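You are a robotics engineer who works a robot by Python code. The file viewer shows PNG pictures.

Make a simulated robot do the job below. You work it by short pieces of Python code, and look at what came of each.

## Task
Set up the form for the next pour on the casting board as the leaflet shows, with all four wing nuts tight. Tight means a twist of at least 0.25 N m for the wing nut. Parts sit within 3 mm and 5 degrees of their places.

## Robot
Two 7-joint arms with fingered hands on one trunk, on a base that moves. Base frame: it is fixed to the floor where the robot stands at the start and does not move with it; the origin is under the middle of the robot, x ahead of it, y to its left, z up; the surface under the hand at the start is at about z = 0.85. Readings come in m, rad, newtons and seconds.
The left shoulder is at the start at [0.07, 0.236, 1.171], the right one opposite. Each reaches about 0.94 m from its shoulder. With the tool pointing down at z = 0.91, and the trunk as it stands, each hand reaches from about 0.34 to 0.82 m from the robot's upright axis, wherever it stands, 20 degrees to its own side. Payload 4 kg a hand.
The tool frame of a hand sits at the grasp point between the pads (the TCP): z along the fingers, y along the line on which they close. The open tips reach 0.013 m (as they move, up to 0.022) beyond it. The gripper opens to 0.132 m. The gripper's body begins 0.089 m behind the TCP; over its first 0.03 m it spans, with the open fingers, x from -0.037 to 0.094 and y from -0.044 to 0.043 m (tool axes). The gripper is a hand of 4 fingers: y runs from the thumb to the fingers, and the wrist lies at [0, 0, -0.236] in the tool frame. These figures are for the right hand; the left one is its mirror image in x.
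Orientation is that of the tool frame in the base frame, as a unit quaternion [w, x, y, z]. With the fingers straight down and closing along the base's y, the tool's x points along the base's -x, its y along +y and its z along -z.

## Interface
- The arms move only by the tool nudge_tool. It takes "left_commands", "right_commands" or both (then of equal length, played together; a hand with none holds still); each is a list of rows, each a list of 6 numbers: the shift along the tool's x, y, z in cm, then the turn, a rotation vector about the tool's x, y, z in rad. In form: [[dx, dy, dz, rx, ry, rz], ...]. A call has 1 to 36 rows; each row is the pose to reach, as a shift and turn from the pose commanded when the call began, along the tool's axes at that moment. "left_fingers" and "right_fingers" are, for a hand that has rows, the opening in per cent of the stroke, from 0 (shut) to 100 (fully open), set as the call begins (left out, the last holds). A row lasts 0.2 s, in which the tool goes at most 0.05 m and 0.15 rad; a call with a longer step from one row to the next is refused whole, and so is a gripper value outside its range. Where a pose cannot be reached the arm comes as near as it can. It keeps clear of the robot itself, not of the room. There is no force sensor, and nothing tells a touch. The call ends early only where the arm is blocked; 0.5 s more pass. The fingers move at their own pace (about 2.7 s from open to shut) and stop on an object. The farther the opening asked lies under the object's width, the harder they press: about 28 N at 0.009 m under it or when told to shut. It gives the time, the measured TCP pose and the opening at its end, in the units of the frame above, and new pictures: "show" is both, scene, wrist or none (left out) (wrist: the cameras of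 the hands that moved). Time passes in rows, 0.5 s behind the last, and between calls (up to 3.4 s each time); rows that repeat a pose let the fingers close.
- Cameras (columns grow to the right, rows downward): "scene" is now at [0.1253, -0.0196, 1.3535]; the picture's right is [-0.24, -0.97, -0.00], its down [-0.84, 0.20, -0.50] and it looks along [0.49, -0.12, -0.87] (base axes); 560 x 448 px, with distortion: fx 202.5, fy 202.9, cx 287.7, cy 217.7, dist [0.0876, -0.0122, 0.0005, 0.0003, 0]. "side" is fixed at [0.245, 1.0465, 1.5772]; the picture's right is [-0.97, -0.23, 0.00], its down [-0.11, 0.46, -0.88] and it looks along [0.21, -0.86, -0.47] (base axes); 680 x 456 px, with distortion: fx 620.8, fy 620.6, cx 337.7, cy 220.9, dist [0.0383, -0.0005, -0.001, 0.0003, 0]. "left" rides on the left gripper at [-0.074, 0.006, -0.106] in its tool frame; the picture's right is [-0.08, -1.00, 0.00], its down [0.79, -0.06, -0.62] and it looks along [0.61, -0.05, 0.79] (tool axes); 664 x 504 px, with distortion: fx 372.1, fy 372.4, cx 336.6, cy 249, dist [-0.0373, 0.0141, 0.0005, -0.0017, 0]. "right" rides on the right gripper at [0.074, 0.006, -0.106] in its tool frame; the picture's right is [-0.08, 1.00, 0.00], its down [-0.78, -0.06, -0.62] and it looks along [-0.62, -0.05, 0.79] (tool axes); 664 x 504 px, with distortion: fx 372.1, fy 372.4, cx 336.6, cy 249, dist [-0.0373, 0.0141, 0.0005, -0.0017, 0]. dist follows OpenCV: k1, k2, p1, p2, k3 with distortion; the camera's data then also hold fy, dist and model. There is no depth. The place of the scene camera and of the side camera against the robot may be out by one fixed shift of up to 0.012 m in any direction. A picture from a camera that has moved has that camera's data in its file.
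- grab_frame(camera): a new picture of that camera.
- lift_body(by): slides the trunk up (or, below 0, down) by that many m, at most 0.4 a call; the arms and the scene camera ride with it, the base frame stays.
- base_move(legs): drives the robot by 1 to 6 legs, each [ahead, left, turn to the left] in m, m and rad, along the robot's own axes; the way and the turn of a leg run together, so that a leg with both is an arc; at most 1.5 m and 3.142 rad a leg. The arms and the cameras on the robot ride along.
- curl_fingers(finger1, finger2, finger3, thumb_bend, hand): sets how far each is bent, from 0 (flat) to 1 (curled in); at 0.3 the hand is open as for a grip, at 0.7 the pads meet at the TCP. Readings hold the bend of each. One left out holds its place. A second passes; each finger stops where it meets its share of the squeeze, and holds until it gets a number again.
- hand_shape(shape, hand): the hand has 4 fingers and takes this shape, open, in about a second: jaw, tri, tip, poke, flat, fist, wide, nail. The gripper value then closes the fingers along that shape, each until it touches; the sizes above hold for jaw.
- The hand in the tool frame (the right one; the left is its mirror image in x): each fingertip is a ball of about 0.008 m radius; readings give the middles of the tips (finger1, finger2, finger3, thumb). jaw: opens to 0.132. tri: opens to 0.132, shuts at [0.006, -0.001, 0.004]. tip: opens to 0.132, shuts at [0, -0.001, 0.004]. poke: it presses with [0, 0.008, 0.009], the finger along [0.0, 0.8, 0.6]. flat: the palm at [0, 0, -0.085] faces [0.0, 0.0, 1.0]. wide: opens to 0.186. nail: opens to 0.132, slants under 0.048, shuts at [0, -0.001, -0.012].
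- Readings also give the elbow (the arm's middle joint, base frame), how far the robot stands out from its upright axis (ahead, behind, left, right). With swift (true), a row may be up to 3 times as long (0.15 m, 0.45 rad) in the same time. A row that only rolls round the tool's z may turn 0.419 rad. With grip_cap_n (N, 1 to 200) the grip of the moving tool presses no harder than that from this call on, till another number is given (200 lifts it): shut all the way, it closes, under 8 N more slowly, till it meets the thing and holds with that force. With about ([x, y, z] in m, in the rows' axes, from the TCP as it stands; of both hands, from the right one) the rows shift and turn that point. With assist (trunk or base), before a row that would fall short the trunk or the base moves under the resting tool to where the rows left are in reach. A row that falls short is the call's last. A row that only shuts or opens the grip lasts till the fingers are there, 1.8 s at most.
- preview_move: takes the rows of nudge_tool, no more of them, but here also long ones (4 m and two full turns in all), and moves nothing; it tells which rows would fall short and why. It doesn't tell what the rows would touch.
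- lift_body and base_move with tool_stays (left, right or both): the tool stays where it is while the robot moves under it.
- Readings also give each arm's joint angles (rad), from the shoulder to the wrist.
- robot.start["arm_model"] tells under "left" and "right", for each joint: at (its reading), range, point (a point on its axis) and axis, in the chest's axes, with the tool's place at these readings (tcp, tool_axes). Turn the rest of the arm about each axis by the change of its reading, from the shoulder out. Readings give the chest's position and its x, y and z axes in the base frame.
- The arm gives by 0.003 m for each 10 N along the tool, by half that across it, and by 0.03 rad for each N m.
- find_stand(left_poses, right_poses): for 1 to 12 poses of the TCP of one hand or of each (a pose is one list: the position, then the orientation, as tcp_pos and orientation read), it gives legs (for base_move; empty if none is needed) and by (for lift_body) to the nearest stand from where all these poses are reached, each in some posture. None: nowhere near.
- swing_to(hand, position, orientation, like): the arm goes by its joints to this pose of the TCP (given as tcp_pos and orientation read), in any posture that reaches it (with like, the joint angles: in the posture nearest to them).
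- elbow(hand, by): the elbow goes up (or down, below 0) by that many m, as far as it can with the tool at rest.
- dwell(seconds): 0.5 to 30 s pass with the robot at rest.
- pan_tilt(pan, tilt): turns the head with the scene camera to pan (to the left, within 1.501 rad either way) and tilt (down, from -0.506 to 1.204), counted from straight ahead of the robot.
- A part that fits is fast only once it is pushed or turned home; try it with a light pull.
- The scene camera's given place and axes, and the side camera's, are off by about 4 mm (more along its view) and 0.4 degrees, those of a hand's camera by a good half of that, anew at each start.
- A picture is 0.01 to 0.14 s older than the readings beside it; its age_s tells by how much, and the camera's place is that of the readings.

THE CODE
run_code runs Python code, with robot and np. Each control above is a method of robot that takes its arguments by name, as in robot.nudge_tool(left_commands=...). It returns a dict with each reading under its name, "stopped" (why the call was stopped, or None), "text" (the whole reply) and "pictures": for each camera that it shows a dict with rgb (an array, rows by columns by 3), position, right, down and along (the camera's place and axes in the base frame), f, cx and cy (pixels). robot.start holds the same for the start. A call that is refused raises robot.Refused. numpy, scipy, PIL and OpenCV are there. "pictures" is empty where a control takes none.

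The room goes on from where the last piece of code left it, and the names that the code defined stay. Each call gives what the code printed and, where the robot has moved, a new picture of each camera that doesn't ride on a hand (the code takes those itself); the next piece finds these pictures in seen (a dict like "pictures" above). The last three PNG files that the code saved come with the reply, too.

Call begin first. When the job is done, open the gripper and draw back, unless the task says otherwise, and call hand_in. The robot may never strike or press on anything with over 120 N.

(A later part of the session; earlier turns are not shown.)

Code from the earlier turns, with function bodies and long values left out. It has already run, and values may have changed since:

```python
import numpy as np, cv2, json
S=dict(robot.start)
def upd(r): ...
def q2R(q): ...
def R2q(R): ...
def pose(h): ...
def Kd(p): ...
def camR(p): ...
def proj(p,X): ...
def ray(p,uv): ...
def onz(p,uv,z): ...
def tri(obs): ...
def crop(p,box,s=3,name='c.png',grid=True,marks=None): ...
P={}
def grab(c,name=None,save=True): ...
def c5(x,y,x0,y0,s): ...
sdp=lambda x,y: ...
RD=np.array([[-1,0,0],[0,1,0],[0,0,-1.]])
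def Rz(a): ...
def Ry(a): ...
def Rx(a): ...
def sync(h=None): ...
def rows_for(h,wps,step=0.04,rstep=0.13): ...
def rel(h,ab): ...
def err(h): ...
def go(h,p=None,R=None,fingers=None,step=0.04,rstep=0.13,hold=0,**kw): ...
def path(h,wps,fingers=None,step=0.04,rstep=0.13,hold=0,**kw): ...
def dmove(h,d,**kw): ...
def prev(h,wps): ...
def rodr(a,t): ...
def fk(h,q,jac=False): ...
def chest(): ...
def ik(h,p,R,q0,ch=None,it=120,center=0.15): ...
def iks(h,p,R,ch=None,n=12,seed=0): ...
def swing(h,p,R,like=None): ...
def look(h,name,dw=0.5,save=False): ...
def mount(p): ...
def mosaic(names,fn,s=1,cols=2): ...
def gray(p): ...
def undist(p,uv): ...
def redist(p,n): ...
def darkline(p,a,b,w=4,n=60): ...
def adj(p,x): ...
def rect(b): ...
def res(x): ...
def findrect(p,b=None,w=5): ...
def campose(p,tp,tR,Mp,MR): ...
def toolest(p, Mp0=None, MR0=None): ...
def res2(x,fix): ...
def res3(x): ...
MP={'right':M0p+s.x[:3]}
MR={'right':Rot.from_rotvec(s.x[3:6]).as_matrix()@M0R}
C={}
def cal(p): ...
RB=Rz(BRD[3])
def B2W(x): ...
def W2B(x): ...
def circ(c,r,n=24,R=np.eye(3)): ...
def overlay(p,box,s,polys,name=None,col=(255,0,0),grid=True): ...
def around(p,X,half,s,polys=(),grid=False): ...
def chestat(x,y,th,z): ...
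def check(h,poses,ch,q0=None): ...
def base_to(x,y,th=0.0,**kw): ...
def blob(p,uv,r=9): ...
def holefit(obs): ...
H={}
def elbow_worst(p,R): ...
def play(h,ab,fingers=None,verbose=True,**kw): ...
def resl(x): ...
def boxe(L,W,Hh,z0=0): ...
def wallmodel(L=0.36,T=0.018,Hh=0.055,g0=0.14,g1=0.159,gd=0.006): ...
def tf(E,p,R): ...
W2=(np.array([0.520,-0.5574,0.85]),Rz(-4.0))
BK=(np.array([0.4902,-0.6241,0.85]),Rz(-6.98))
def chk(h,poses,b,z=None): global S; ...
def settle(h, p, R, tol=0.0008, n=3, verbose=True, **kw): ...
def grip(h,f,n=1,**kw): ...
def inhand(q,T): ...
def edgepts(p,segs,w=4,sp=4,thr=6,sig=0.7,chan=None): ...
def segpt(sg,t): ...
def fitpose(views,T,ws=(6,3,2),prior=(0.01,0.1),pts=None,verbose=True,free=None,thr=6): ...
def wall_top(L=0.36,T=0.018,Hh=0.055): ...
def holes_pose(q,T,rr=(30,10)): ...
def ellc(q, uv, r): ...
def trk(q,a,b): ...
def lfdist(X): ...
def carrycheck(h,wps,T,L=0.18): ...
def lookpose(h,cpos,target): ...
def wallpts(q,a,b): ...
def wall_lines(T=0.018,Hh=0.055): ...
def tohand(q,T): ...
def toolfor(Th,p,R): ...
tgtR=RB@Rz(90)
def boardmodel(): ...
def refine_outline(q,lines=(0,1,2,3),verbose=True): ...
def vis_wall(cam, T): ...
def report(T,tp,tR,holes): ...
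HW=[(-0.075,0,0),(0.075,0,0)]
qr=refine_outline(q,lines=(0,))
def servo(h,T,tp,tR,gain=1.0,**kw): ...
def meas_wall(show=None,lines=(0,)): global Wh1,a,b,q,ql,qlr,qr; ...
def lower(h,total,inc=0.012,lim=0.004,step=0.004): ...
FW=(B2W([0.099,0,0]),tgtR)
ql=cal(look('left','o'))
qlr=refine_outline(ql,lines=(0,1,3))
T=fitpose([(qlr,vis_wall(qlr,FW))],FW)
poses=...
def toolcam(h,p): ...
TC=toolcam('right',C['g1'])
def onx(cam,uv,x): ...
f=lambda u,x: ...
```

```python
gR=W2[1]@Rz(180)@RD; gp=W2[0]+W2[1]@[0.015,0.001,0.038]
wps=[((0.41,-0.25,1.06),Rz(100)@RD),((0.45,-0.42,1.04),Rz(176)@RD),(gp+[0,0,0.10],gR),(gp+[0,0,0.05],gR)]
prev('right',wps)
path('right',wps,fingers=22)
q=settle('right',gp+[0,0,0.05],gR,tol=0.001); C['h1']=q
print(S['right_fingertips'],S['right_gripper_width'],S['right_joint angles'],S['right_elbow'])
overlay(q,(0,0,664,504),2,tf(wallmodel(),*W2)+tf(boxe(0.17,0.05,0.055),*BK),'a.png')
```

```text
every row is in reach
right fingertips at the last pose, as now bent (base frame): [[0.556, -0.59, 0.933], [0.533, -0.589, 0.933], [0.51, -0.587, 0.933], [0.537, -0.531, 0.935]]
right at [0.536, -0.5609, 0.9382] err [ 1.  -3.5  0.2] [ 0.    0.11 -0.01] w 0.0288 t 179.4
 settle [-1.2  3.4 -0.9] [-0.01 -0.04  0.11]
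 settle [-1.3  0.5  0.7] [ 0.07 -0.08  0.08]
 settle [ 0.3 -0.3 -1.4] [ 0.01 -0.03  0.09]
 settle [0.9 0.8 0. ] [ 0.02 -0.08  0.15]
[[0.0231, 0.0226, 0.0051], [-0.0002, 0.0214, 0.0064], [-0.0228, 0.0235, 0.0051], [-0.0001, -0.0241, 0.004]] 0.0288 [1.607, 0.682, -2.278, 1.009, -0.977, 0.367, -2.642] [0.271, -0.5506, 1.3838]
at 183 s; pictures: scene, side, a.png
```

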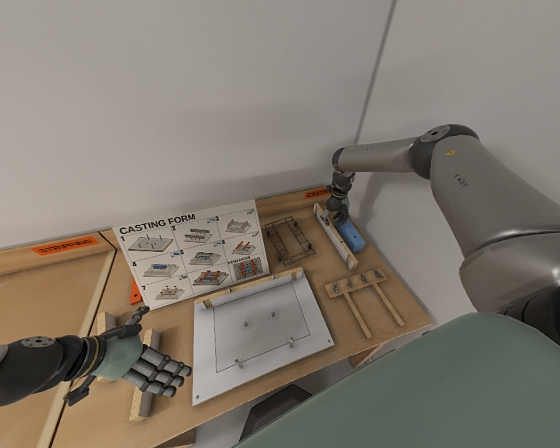

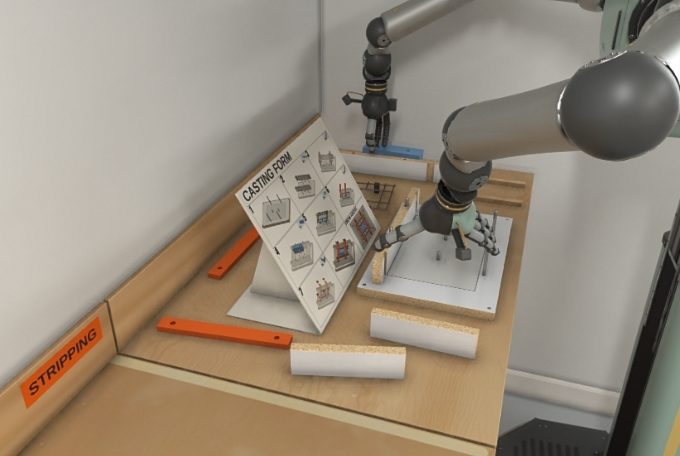

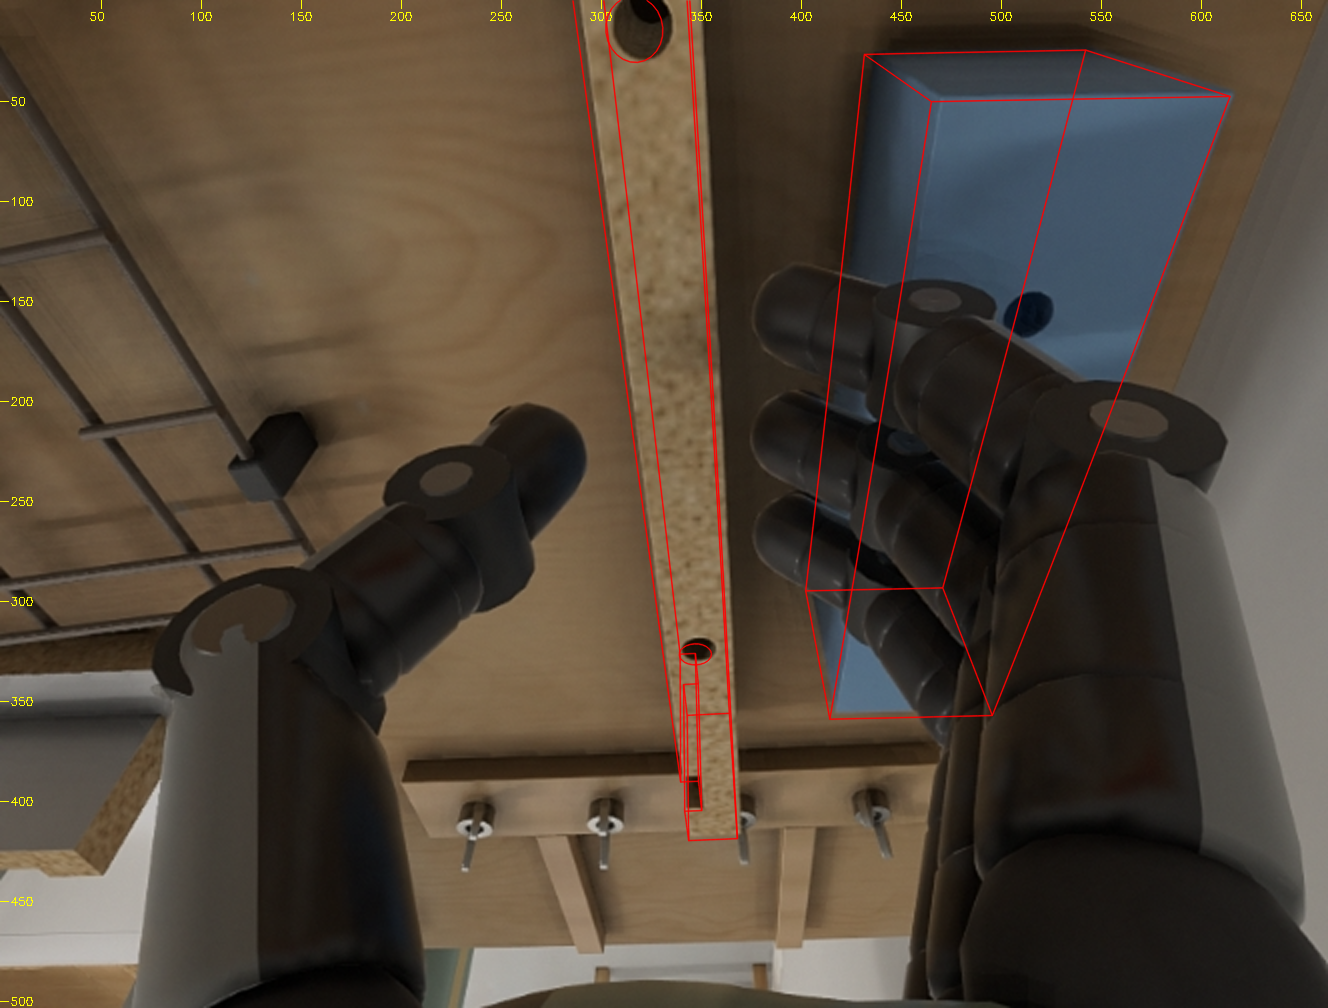

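```python
dmove('right',[0,0,-0.025],step=0.012); dmove('right',[0,0,-0.025],step=0.008)
q=C['h2']=cal(look('right','h2')); print(q['tp']-gp)
a,b=proj(q,[W2[0]+W2[1]@[x,0,0.055] for x in(0.075,-0.075)]); a,b=trk(q,a,b)
for i in range(3):
    grip('right',0,n=2); q=cal(look('right','h3')); a,b=trk(q,a,b)
ims=[crop(q,(240,0,400,504),2,None)]
for i in range(5):
    dmove('right',[0,0,0.005],verbose=False); q=cal(look('right','t')); a,b=trk(q,a,b); ims.append(crop(q,(240,0,400,504),2,None))
mosaic(ims,'a.png',cols=6,s=0.75)
```

```text
right at [0.5324, -0.5579, 0.9112] err [-0.9 -3.3 -0.5] [ 0.06  0.23 -0.35] w 0.0288 t 184.0
right at [0.5346, -0.5564, 0.8876] err [ 1.3 -1.8  0.9] [-0.17  0.35  0.11] w 0.0288 t 185.1
[-0.0006  0.0011  0.0001]
tcp z 0.8881 [319.5  33.7] [23.  25.1] [352.3 408.5] [10.3  4.7] 0.0288
grip None 0.0154 [0.66, 0.66, 0.66, 0.65] [[22.4, 14.9, 5.4], [-0.5, 15.0, 5.3], [-23.2, 14.6, 5.6], [0.2, -16.2, 3.4]] (array([ 0.7, -3.1,  1. ]), array([-0.06,  0.23,  0.22]))
tcp z 0.8876 [310.1  34.2] [20.8 25.5] [350.1 409.1] [10.3  5.3] 0.0154
grip None 0.0154 [0.66, 0.66, 0.66, 0.65] [[22.4, 14.9, 5.4], [-0.5, 15.0, 5.3], [-23.2, 14.6, 5.6], [0.2, -16.2, 3.4]] (array([ 0.7, -3.1,  1. ]), array([-0.06,  0.23,  0.22]))
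tcp z 0.8876 [309.   34.2] [23.  25.6] [350.1 409.2] [10.5  5.2] 0.0154
grip None 0.0154 [0.66, 0.66, 0.66, 0.65] [[22.4, 14.9, 5.4], [-0.5, 15.0, 5.3], [-23.2, 14.6, 5.6], [0.2, -16.2, 3.4]] (array([ 0.7, -3.1,  1. ]), array([-0.06,  0.23,  0.22]))
tcp z 0.8876 [309.   34.2] [23.  25.6] [350.1 409.1] [10.4  5.4] 0.0154
tcp z 0.8922 [309.9  36.1] [23.5 25.6] [349.5 407. ] [10.   5.2] 0.0151
tcp z 0.8981 [310.  36.] [23.5 25.6] [349.4 407. ] [10.3  5.2] 0.0151
tcp z 0.9029 [310.  36.] [23.4 25.7] [349.5 407. ] [10.   5.2] 0.0151
tcp z 0.9086 [309.9  36. ] [23.5 25.6] [349.3 407.1] [10.   5.2] 0.0153
tcp z 0.9128 [309.7  36. ] [23.1 25.6] [349.1 407.1] [10.3  5.2] 0.0153
at 195 s; pictures: scene, side, a.png
```

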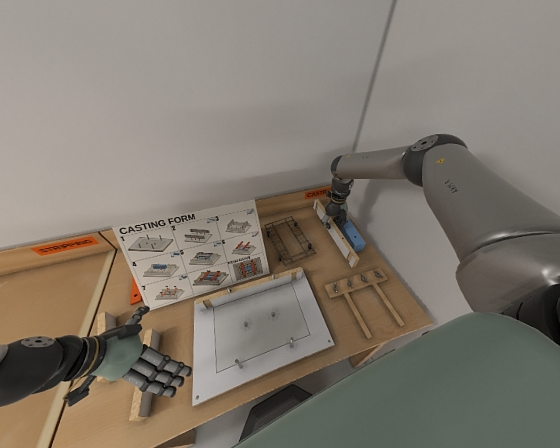

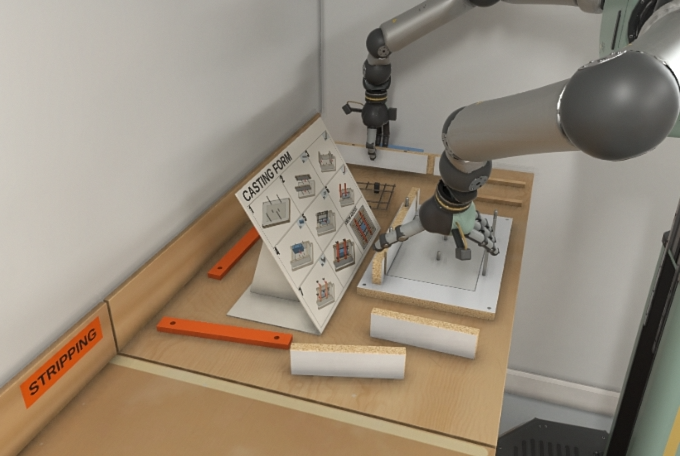

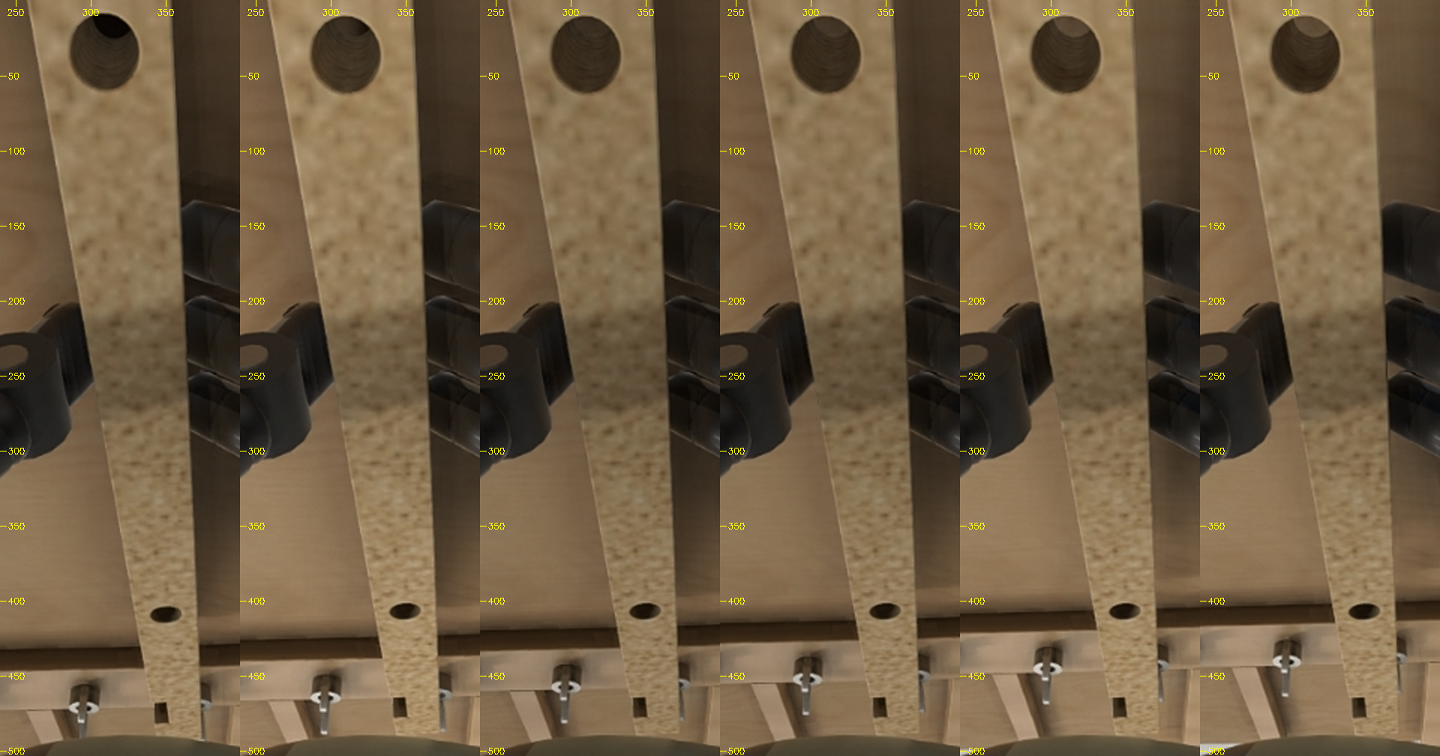

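```python
GS=-1
def vis_wall(cam,T):
    c=T[1].T@(cam['position']-T[0]); sx=np.sign(c[0]); sy=np.sign(c[1]); Hh=0.055; b=0.009; E=[]
    E+=[[[-0.139,sy*b,0],[0.139,sy*b,0]],[[sx*0.03,sy*b,Hh],[sx*0.139,sy*b,Hh]],[[sx*0.03,-sy*b,Hh],[sx*0.139,-sy*b,Hh]]]
    E+=[[[sx*0.18,sy*b,0.002],[sx*0.18,sy*b,Hh-0.002]],[[sx*0.18,-sy*b,0.002],[sx*0.18,-sy*b,Hh-0.002]],[[sx*0.18,-b,0],[sx*0.18,b,0]]]
    if sy*GS>0: E+=[[[x,sy*b,0.002],[x,sy*b,Hh-0.002]] for x in(sx*0.14,sx*0.159,-sx*0.14)]
    return [np.array(e,float) for e in E]
def wall_lines(T=0.018,Hh=0.055): return [np.array([[-0.139,-T/2,Hh],[0.139,-T/2,Hh]]),np.array([[-0.139,T/2,Hh],[0.139,T/2,Hh]])]
T0=inhand(q,tohand(C['h2'],(W2[0],W2[1]@Rz(180))))
T1=fitpose([(q,wall_lines())],T0,ws=(3,),pts=wallpts(q,a,b),prior=(0.01,0.01,0.01,0.005,0.2,0.1)); Wh1=tohand(q,T1); print(Wh1[0])
lp,lR=lookpose('left',np.array([0.37,0.20,1.06]),B2W([-0.099,0.04,0.05])); print(lp); prev('left',[(lp,lR)])
tp_,tR_=toolfor(Wh1,B2W([-0.099,0,0.078+0.03]),tgtR); print(tp_)
wps=[((0.533,-0.555,1.03),Rz(176)@RD),((0.41,-0.42,1.04),Rz(176)@RD),((0.31,-0.30,1.04),Rz(140)@RD),((0.26,-0.19,1.04),Rz(100)@RD),(tp_,tR_)]
carrycheck('right',wps,Wh1); prev('right',wps)
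```

```text
fit n 29 med 0.2 d [-8.2 -0.7  6.5] [ 0.01  5.12 -0.09] sd [0.75 0.28 0.88] [0.29 0.51 0.05]
[-0.0061  0.0013  0.0316]
[0.3112 0.1018 1.0036]
every row is in reach
left fingertips at the last pose, as now bent (base frame): [[0.24, 0.178, 1.004], [0.229, 0.162, 1.015], [0.218, 0.145, 1.026], [0.402, 0.05, 1.017]]
[ 0.2044 -0.1471  1.0069]
leaflet 0.17333786508784507 elbow -0.6224298402009845
every row is in reach
right fingertips at the last pose, as now bent (base frame): [[0.188, -0.171, 1.0], [0.19, -0.149, 1.002], [0.191, -0.126, 1.004], [0.22, -0.151, 1.004]]
at 195 s; pictures: scene, side
```

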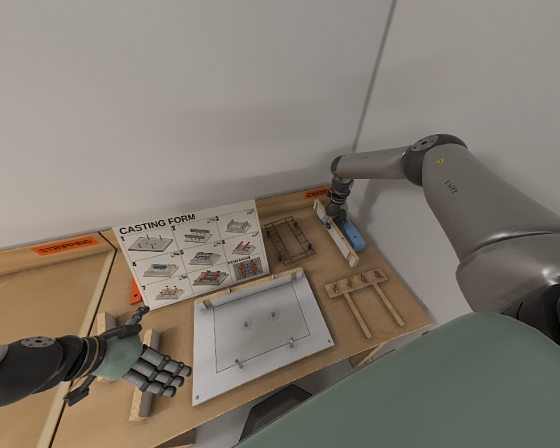

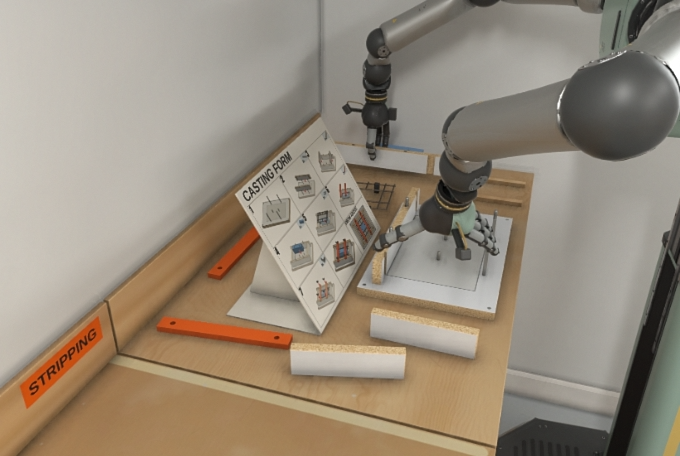

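```python
T1=fitpose([],T0,ws=(3,),pts=wallpts(q,a,b),prior=(0.002,0.002,0.0001,0.005,0.03,0.1)); Wh1=tohand(q,T1); print(Wh1[0])
tp_,tR_=toolfor(Wh1,B2W([-0.099,0,0.078+0.025]),tgtR); print(tp_)
wps[-1]=(tp_+[0,0,0.015],tR_); wps.append((tp_,tR_))
go('left',lp,lR,step=0.03)
path('right',wps[:1],step=0.015); path('right',wps[1:],step=0.02,rstep=0.08)
ql=cal(look('left','o',dw=1)); q=cal(look('right','t')); a,b=trk(q,a,b)
overlay(ql,(100,20,560,420),2,boardmodel()+tf(wallmodel(),*(lambda T:(T[0],T[1]@Rz(180)))(inhand(q,Wh1))),'a.png')
overlay(q,(0,0,664,504),1.5,boardmodel(),'b.png')
```

```text
fit n 4 med 0.0 d [-2.6 -1.3 -0. ] [0.02 1.21 0.06] sd [0.11 0.28 0.1 ] [0.29 0.09 0.03]
[-0.0117  0.0006  0.0381]
[ 0.2034 -0.1506  1.0088]
left at [0.3118, 0.1002, 1.0034] err [ 0.6 -1.6 -0.2] [0.1  0.01 0.16] w 0.1855 t 197.7
right at [0.5329, -0.5589, 1.0294] err [-0.1 -3.9 -0.6] [-0.01 -0.23 -0.01] w 0.0145 t 199.6
right at [0.2044, -0.1527, 1.0097] err [ 1.  -2.1  0.9] [-0.04  0.06  0.11] w 0.0144 t 206.5
tcp z 1.0086 [308.6  35. ] [23.  25.4] [345.4 407.1] [10.2  5.1] 0.0144
at 208 s; pictures: scene, side, a.png, b.png
```

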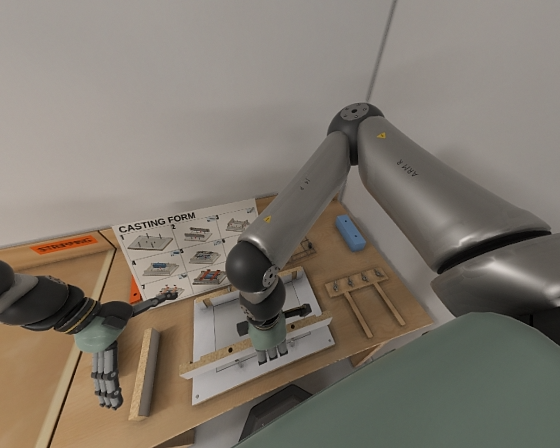

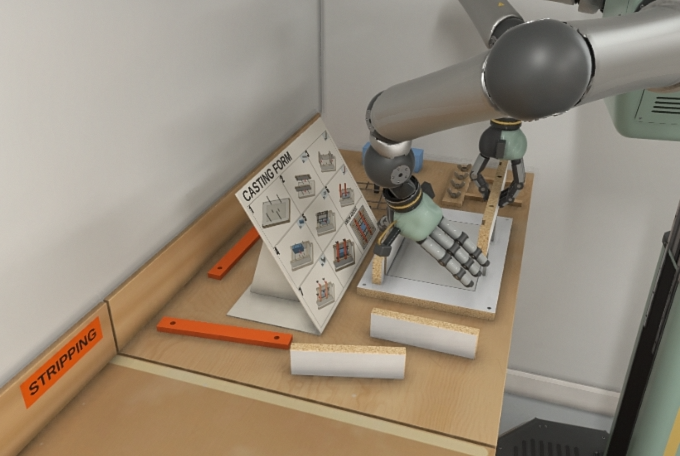

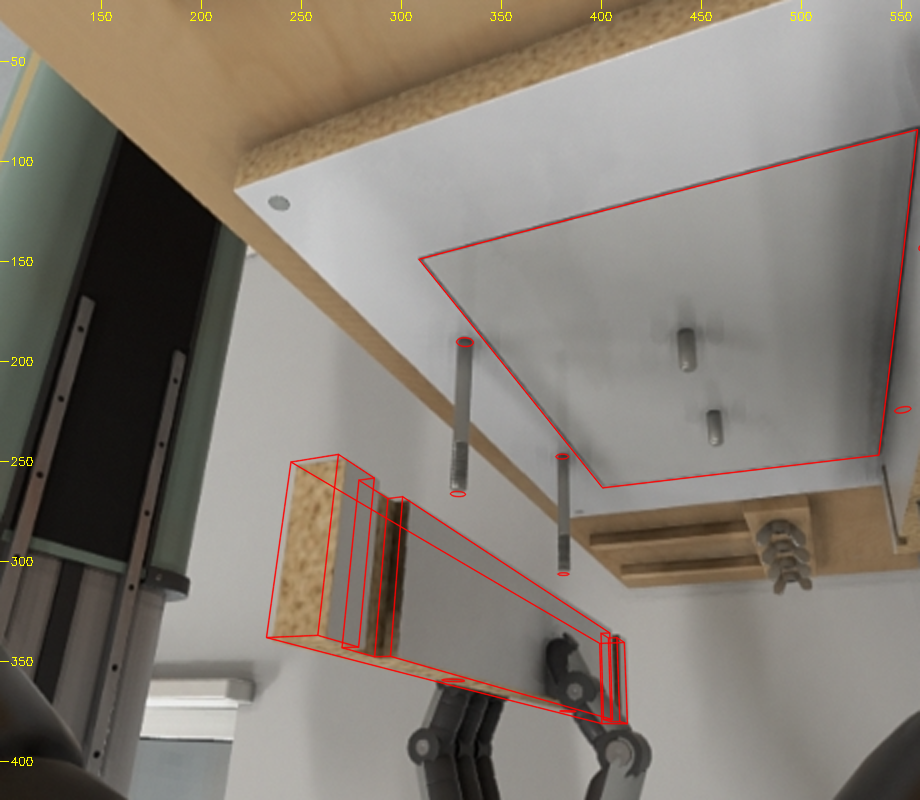

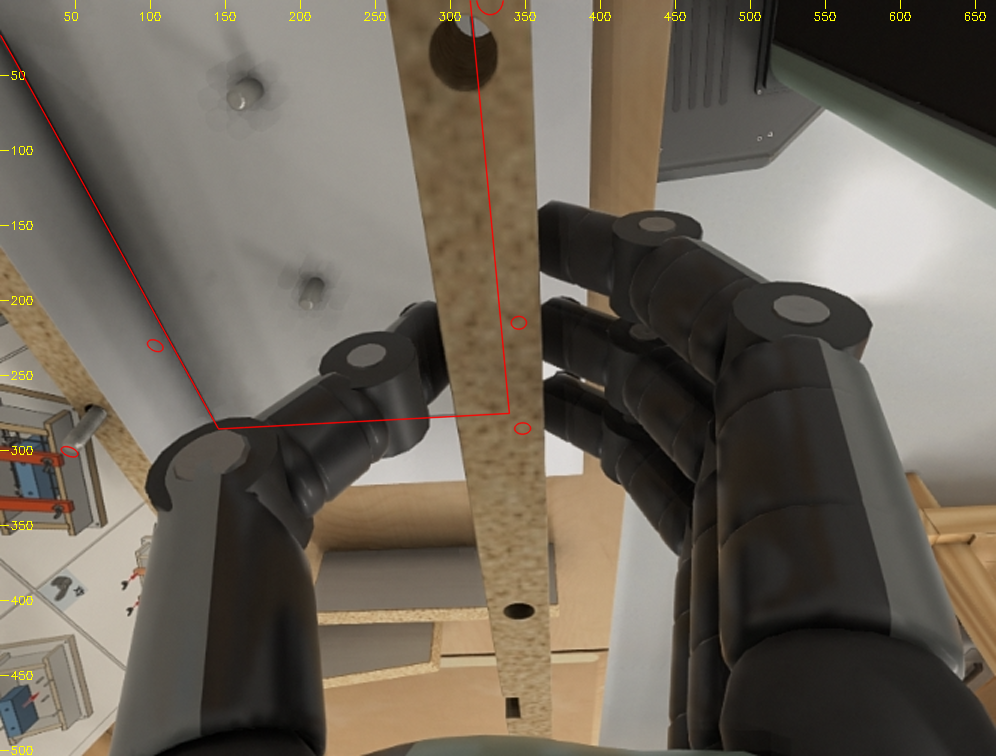

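```python
def meas_wall(show=None,llines=(0,1,3)):
    global a,b,Wh1,ql,q,qlr,qr
    ql=cal(look('left','o',dw=0.7)); q=cal(look('right','t')); a,_=ellc(q,a,(23,25)); b,_=ellc(q,b,(10,5))
    qlr=refine_outline(ql,lines=llines,verbose=False); qr=q
    T=inhand(q,Wh1)
    T=fitpose([(qlr,vis_wall(qlr,T)),(qr,wall_lines()[1:])],T,pts=wallpts(qr,a,b),ws=(5,3,2),thr=4)
    Wh1=tohand(q,T); print(' px',a.round(1),b.round(1),'err',err('right'))
    if show: overlay(qlr,show,4,boardmodel()+tf(vis_wall(qlr,T),*T),'a.png')
    return T
box=(210,150,450,400)
T2=meas_wall(box); report(T2,B2W([-0.099,0,0.103]),tgtR,HW)
tg=B2W([-0.099,0,0.083]); servo('right',T2,tg,tgtR)
for i in range(3):
    T2=meas_wall(box); report(T2,tg,tgtR,HW)
    e=max(np.linalg.norm((T2[0]+T2[1]@h-tg-tgtR@np.array(h))[:2]) for h in HW)
    if e<0.0006 or i==2: break
    servo('right',T2,tg,tgtR,gain=0.7)
crop(q,(240,0,400,120),6,'b.png')
```

```text
fit n 265 med 0.21 d [ 0.5 -1.  -0.1] [-0.37 -0.56 -0.49] sd [0.1  0.12 0.11] [0.14 0.07 0.02]
 px [308.6  35.1] [345.4 407. ] err (array([ 0.7, -1.8, -0.2]), array([-0.04,  0.05,  0.28]))
 centre err (board axes) mm [ 2.39 -0.38 -0.4 ] rot [ 0.44 -0.29 -0.33]  holes [[1.96, -0.38, -0.97], [2.81, -0.39, 0.18]]
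fit n 256 med 0.21 d [-0.1 -0.8 -0.6] [-0.79 -0.01 -0.07] sd [0.13 0.14 0.13] [0.15 0.09 0.02]
 px [308.5  35.1] [345.4 407.1] err (array([-0.7, -2.8, -0.8]), array([-0.19, -0.01, -0.21]))
 centre err (board axes) mm [ 0.64 -2.3  -0.56] rot [-0.16 -0.89 -0.44]  holes [[0.06, -2.29, -0.36], [1.21, -2.3, -0.76]]
fit n 253 med 0.19 d [ 0.4  0.4 -1.2] [0.32 0.04 0.02] sd [0.11 0.12 0.12] [0.14 0.08 0.02]
 px [308.4  35.2] [345.6 406.8] err (array([ 0.8, -3.9,  0.4]), array([-0.24,  0.1 , -0.02]))
 centre err (board axes) mm [ 0.15 -0.41 -0.78] rot [-0.08  0.1   0.06]  holes [[0.22, -0.41, -0.67], [0.07, -0.41, -0.88]]
at 214 s; pictures: scene, side, a.png, b.png
```

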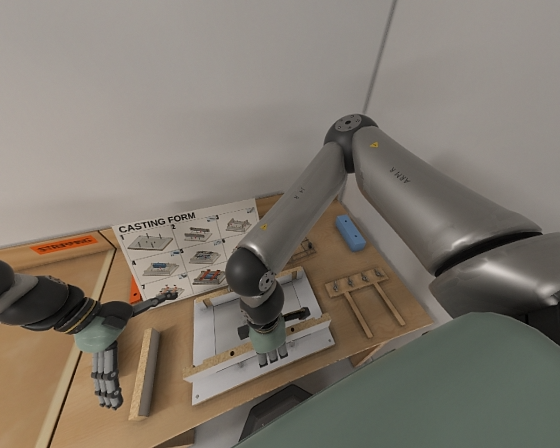

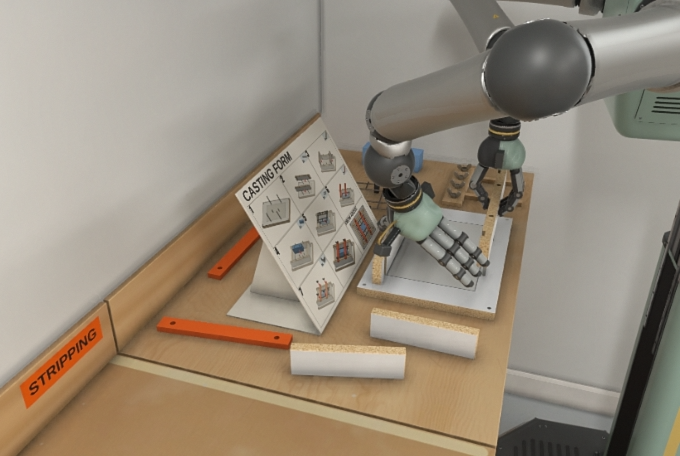

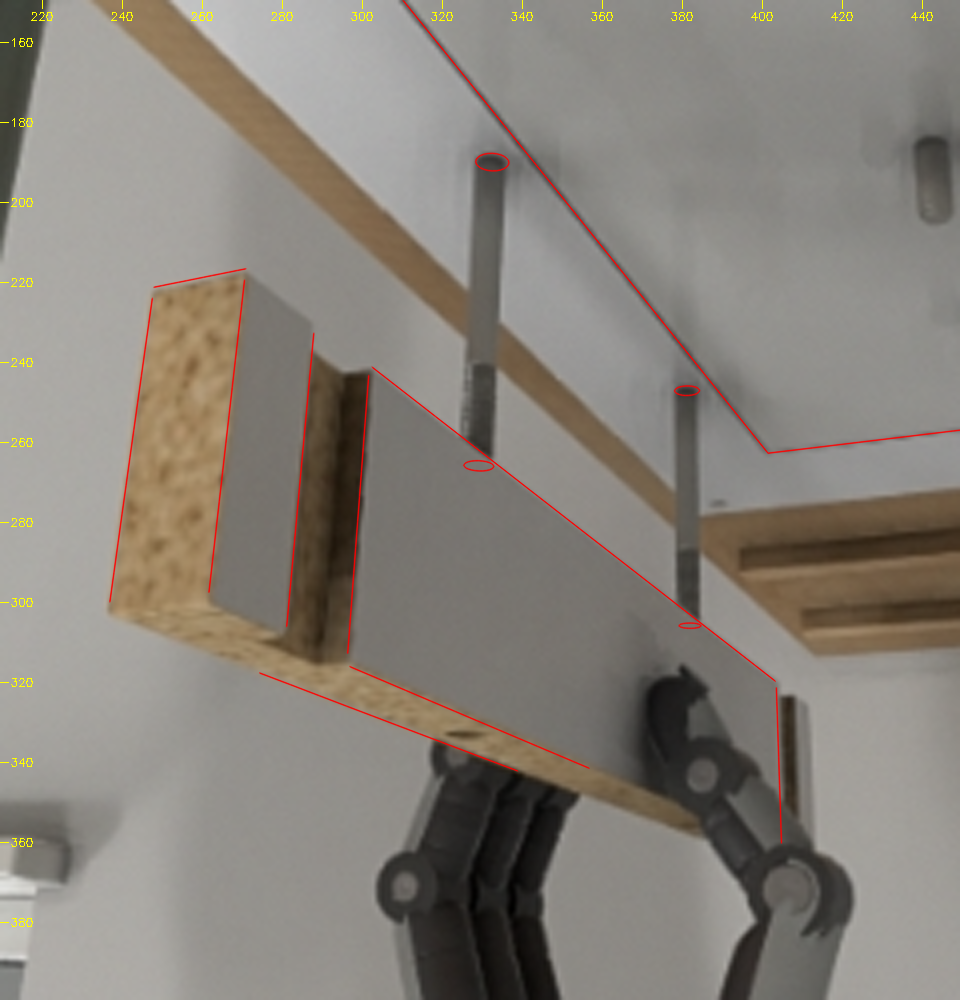

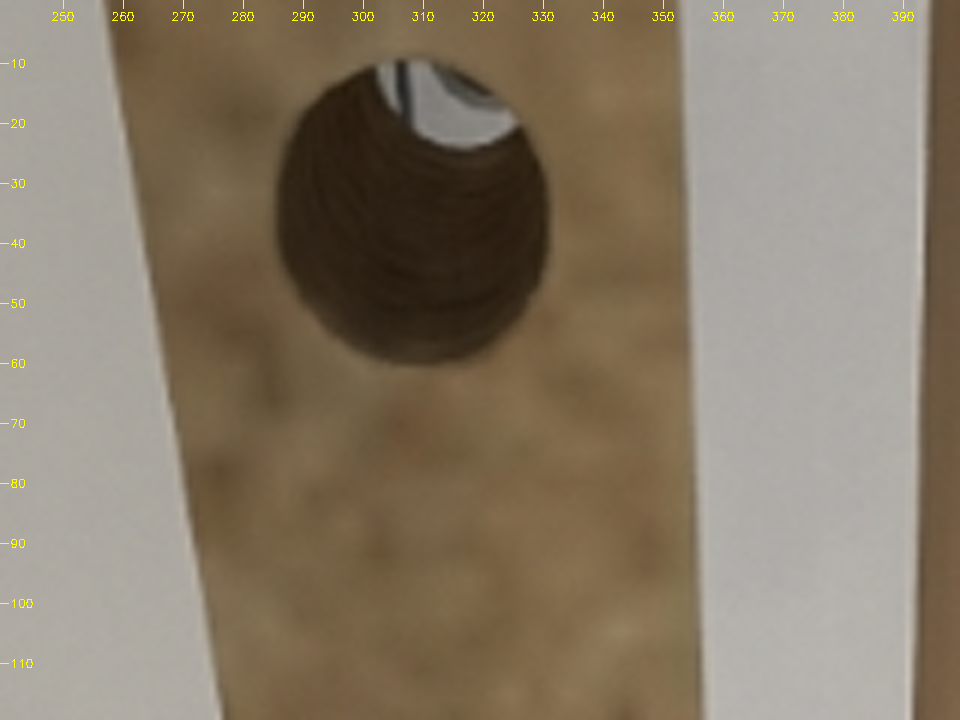

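```python
a0,b0=a.copy(),b.copy(); ok=True
for i in range(3):
    dmove('right',[0,0,-0.004],verbose=False)
    T2=meas_wall(box); report(T2,B2W([-0.099,0,0.0]),tgtR,HW)
    if np.abs(b-b0).max()>1.5 or np.abs(a-a0).max()>2.5: ok=False; break
if ok:
    zb=W2B(T2[0])[2]; ok=lower('right',zb-0.003)
ql=cal(look('left','o')); q=cal(look('right','t'))
NW=(B2W([-0.099,0,0]),RB@Rz(-90))
overlay(ql,(210,80,450,330),4,tf(wallmodel(),*NW),'a.png')
```

```text
fit n 252 med 0.19 d [-0.1  0.1  1.5] [ 0.2  -0.09  0.02] sd [0.11 0.12 0.12] [0.13 0.08 0.02]
 px [308.4  35.2] [345.6 406.9] err (array([ 0.4, -3.4, -0.2]), array([-0.24,  0.1 , -0.02]))
 centre err (board axes) mm [-0.4  -0.96 78.88] rot [-0.06  0.29  0.07]  holes [[-0.31, -0.96, 78.97], [-0.49, -0.96, 78.8]]
fit n 251 med 0.27 d [-0.3 -0.8 -0.5] [-0.63  0.37 -0.19] sd [0.16 0.15 0.16] [0.16 0.1  0.02]
 px [308.7  35.5] [344.9 406.8] err (array([-0.6, -3.5,  0.5]), array([-0.24,  0.1 , -0.02]))
 centre err (board axes) mm [ 0.2  -1.03 74.59] rot [-0.35 -0.3  -0.07]  holes [[0.1, -1.02, 75.05], [0.3, -1.03, 74.13]]
fit n 249 med 0.19 d [0.3 0.4 0.1] [ 0.36 -0.29  0.08] sd [0.13 0.13 0.13] [0.15 0.09 0.02]
 px [308.5  35.2] [345.2 406.9] err (array([-1. , -3.4, -0.5]), array([-0.24,  0.1 , -0.02]))
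 centre err (board axes) mm [-0.61 -0.76 70.75] rot [-0.13 -0.   -0.07]  holes [[-0.7, -0.76, 70.92], [-0.52, -0.76, 70.59]]
  down 12.0 z 0.9662 (array([ 0.5, -3.7,  0.5]), array([-0.16,  0.18, -0.02]))
  down 24.0 z 0.9533 (array([ 0.2, -3.9, -0.4]), array([-0.16,  0.02, -0.02]))
  down 36.0 z 0.9413 (array([ 0.3, -2.4, -0.4]), array([-0.16,  0.02, -0.02]))
  down 48.0 z 0.9295 (array([ 0.3, -2.7, -0.2]), array([-0.25, -0.06, -0.02]))
  down 60.0 z 0.9181 (array([-0.3, -3.1,  0.4]), array([-0.17, -0.14, -0.03]))
  down 67.8 z 0.9103 (array([-0.1, -2.7,  0.3]), array([-0.16,  0.02, -0.02]))
at 225 s; pictures: scene, side, a.png
```

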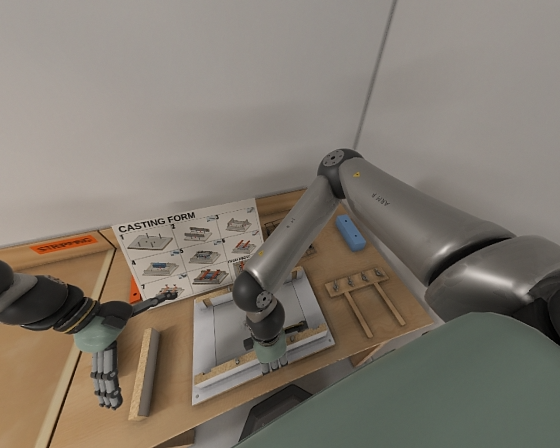

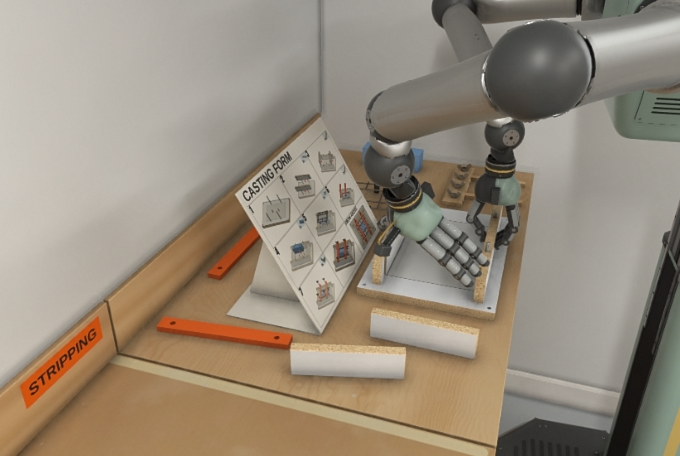

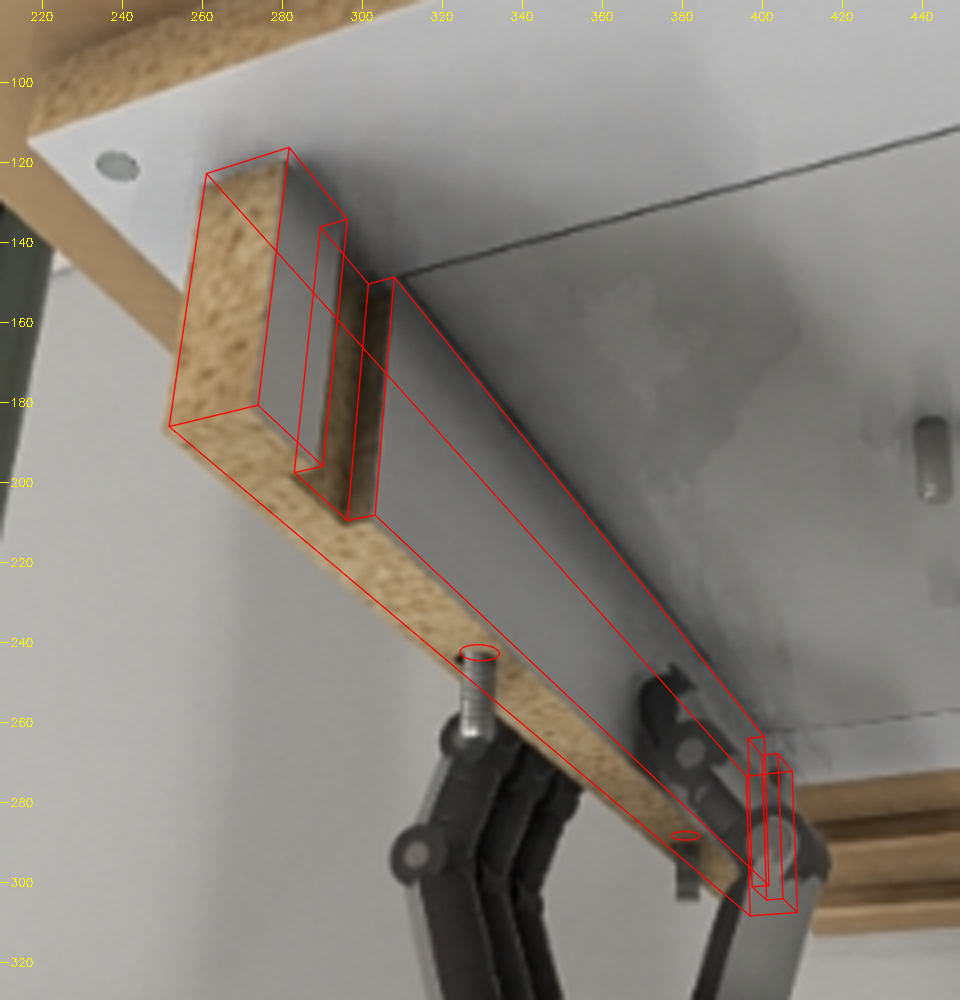

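```python
lower('right',0.004,inc=0.002)
grip('right',30,n=4)
dmove('right',[0,0,0.09],step=0.02)
go('left',(0.36,0.25,1.08),Rz(110)@Ry(-10)@RD)
go('right',(0.30,-0.25,1.04),Rz(85)@Ry(30)@RD); C['f1']=cal(look('right','f1'))
go('right',(0.315,-0.03,1.04),Rz(85)@Ry(30)@RD); C['f2']=cal(look('right','f2'))
FW=(B2W([0.099,0,0]),RB@Rz(90))
M2=tf(wallmodel()[:12],*NW)+tf(wallmodel()[:12],*FW)
overlay(C['f1'],(80,0,620,300),2.5,M2+boardmodel()[:4],'a.png'); overlay(C['f2'],(80,0,620,400),2.5,M2+boardmodel()[:4],'b.png')
for k,obs in dict(a1=[('e0',(385,81)),('e2',(119,216))],a2=[('e0',(406,82)),('e2',(125,197))],a3=[('e0',(381,296)),('e1',(236,233)),('e2',(311,282))],a4=[('e0',(364,295)),('e1',(214,233)),('e2',(304,298))],
 b1=[('e0',(470,220)),('e1',(326,143)),('e2',(267,189))],b2=[('e0',(489,216)),('e1',(347,139)),('e2',(271,170))],b3=[('e0',(501,386)),('e1',(381,334)),('e2',(473,217))],b4=[('e0',(485,388)),('e1',(365,337)),('e2',(467,232))]).items():
    H[k],e=tri([(C[n],uv) for n,uv in obs]); print(k,H[k],e)
```

```text
down 2.0 z 0.9078 (array([-1.7, -2.8, -0.2]), array([-0.16,  0.02, -0.02]))
  down 4.0 z 0.908 (array([-1.6, -3.5,  2. ]), array([-0.25, -0.06, -0.02]))
grip None 0.0391 [0.58, 0.58, 0.58, 0.58] [[23.6, 27.4, 6.2], [-0.2, 27.2, 4.0], [-23.0, 28.3, 5.8], [-0.8, -30.4, 4.5]] (array([-1.9, -3.1,  2.4]), array([-0.32,  0.03, -0.02]))
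right at [0.2034, -0.1507, 0.9965] err [ 1.9 -2.5  0.5] [-0.17 -0.14 -0.03] w 0.0391 t 229.8
left at [0.3611, 0.2473, 1.0776] err [ 1.1 -2.7 -2.4] [-0.13  0.05 -0.31] w 0.1855 t 232.7
right at [0.3002, -0.2518, 1.0413] err [ 0.2 -1.8  1.3] [-0.2   0.   -0.03] w 0.0392 t 234.3
STOP None err (array([ -5.3, -86.9,  -0.2]), array([-0.18,  0.02,  0.05]))
time: 236.2
left_tcp_pos: [0.361, 0.247, 1.0786]
left_orientation: [-0.049, 0.815, -0.574, -0.071]
left_gripper_width: 0.1855
left_shape: wide
left_bend: [0.02, 0.02, 0.02, 0.0]
left_fingertips: [[-0.0227, 0.1018, -0.0123], [0.0006, 0.102, -0.0132], [0.0233, 0.1015, -0.013], [0.0, -0.1032, -0.0158]]
left_joint angles: [2.098, 0.948, -2.262, 2.044, -1.386, 0.113, -0.227]
left_elbow: [0.1932, 0.3892, 1.4831]
right_tcp_pos: [0.3097, -0.1169, 1.0398]
right_orientation: [-0.192, -0.653, 0.712, -0.176]
right_gripper_width: 0.0392
right_shape: jaw
right_bend: [0.58, 0.58, 0.58, 0.58]
right_fingertips: [[0.0236, 0.0274, 0.0062], [-0.0002, 0.0272, 0.004], [-0.023, 0.0283, 0.0058], [-0.0008, -0.0304, 
a1 [0.2124 0.1657 0.8996] [[-0.6, 1.6], [-1.3, -0.8]]
a2 [0.2127 0.1839 0.8947] [[-0.6, 1.4], [-1.2, -0.7]]
a3 [0.4031 0.166  0.897 ] [[-0.4, 0.1], [1.1, -0.5], [-0.0, 0.7]]
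a4 [0.4012 0.1485 0.9012] [[-1.0, 1.8], [1.4, -0.3], [-1.3, -0.5]]
b1 [0.3287 0.2453 0.9017] [[-0.1, 0.7], [-0.7, 0.9], [-1.1, -1.3]]
b2 [0.3259 0.2624 0.901 ] [[-0.6, 1.1], [-0.0, 0.8], [-1.5, -1.3]]
b3 [0.5103 0.2955 0.9035] [[-0.6, 0.5], [0.8, 0.6], [-1.1, -0.5]]
b4 [0.5148 0.2798 0.9009] [[-0.5, 1.1], [0.6, 0.2], [-1.2, -0.8]]
at 237 s; pictures: scene, side, a.png, b.png
```

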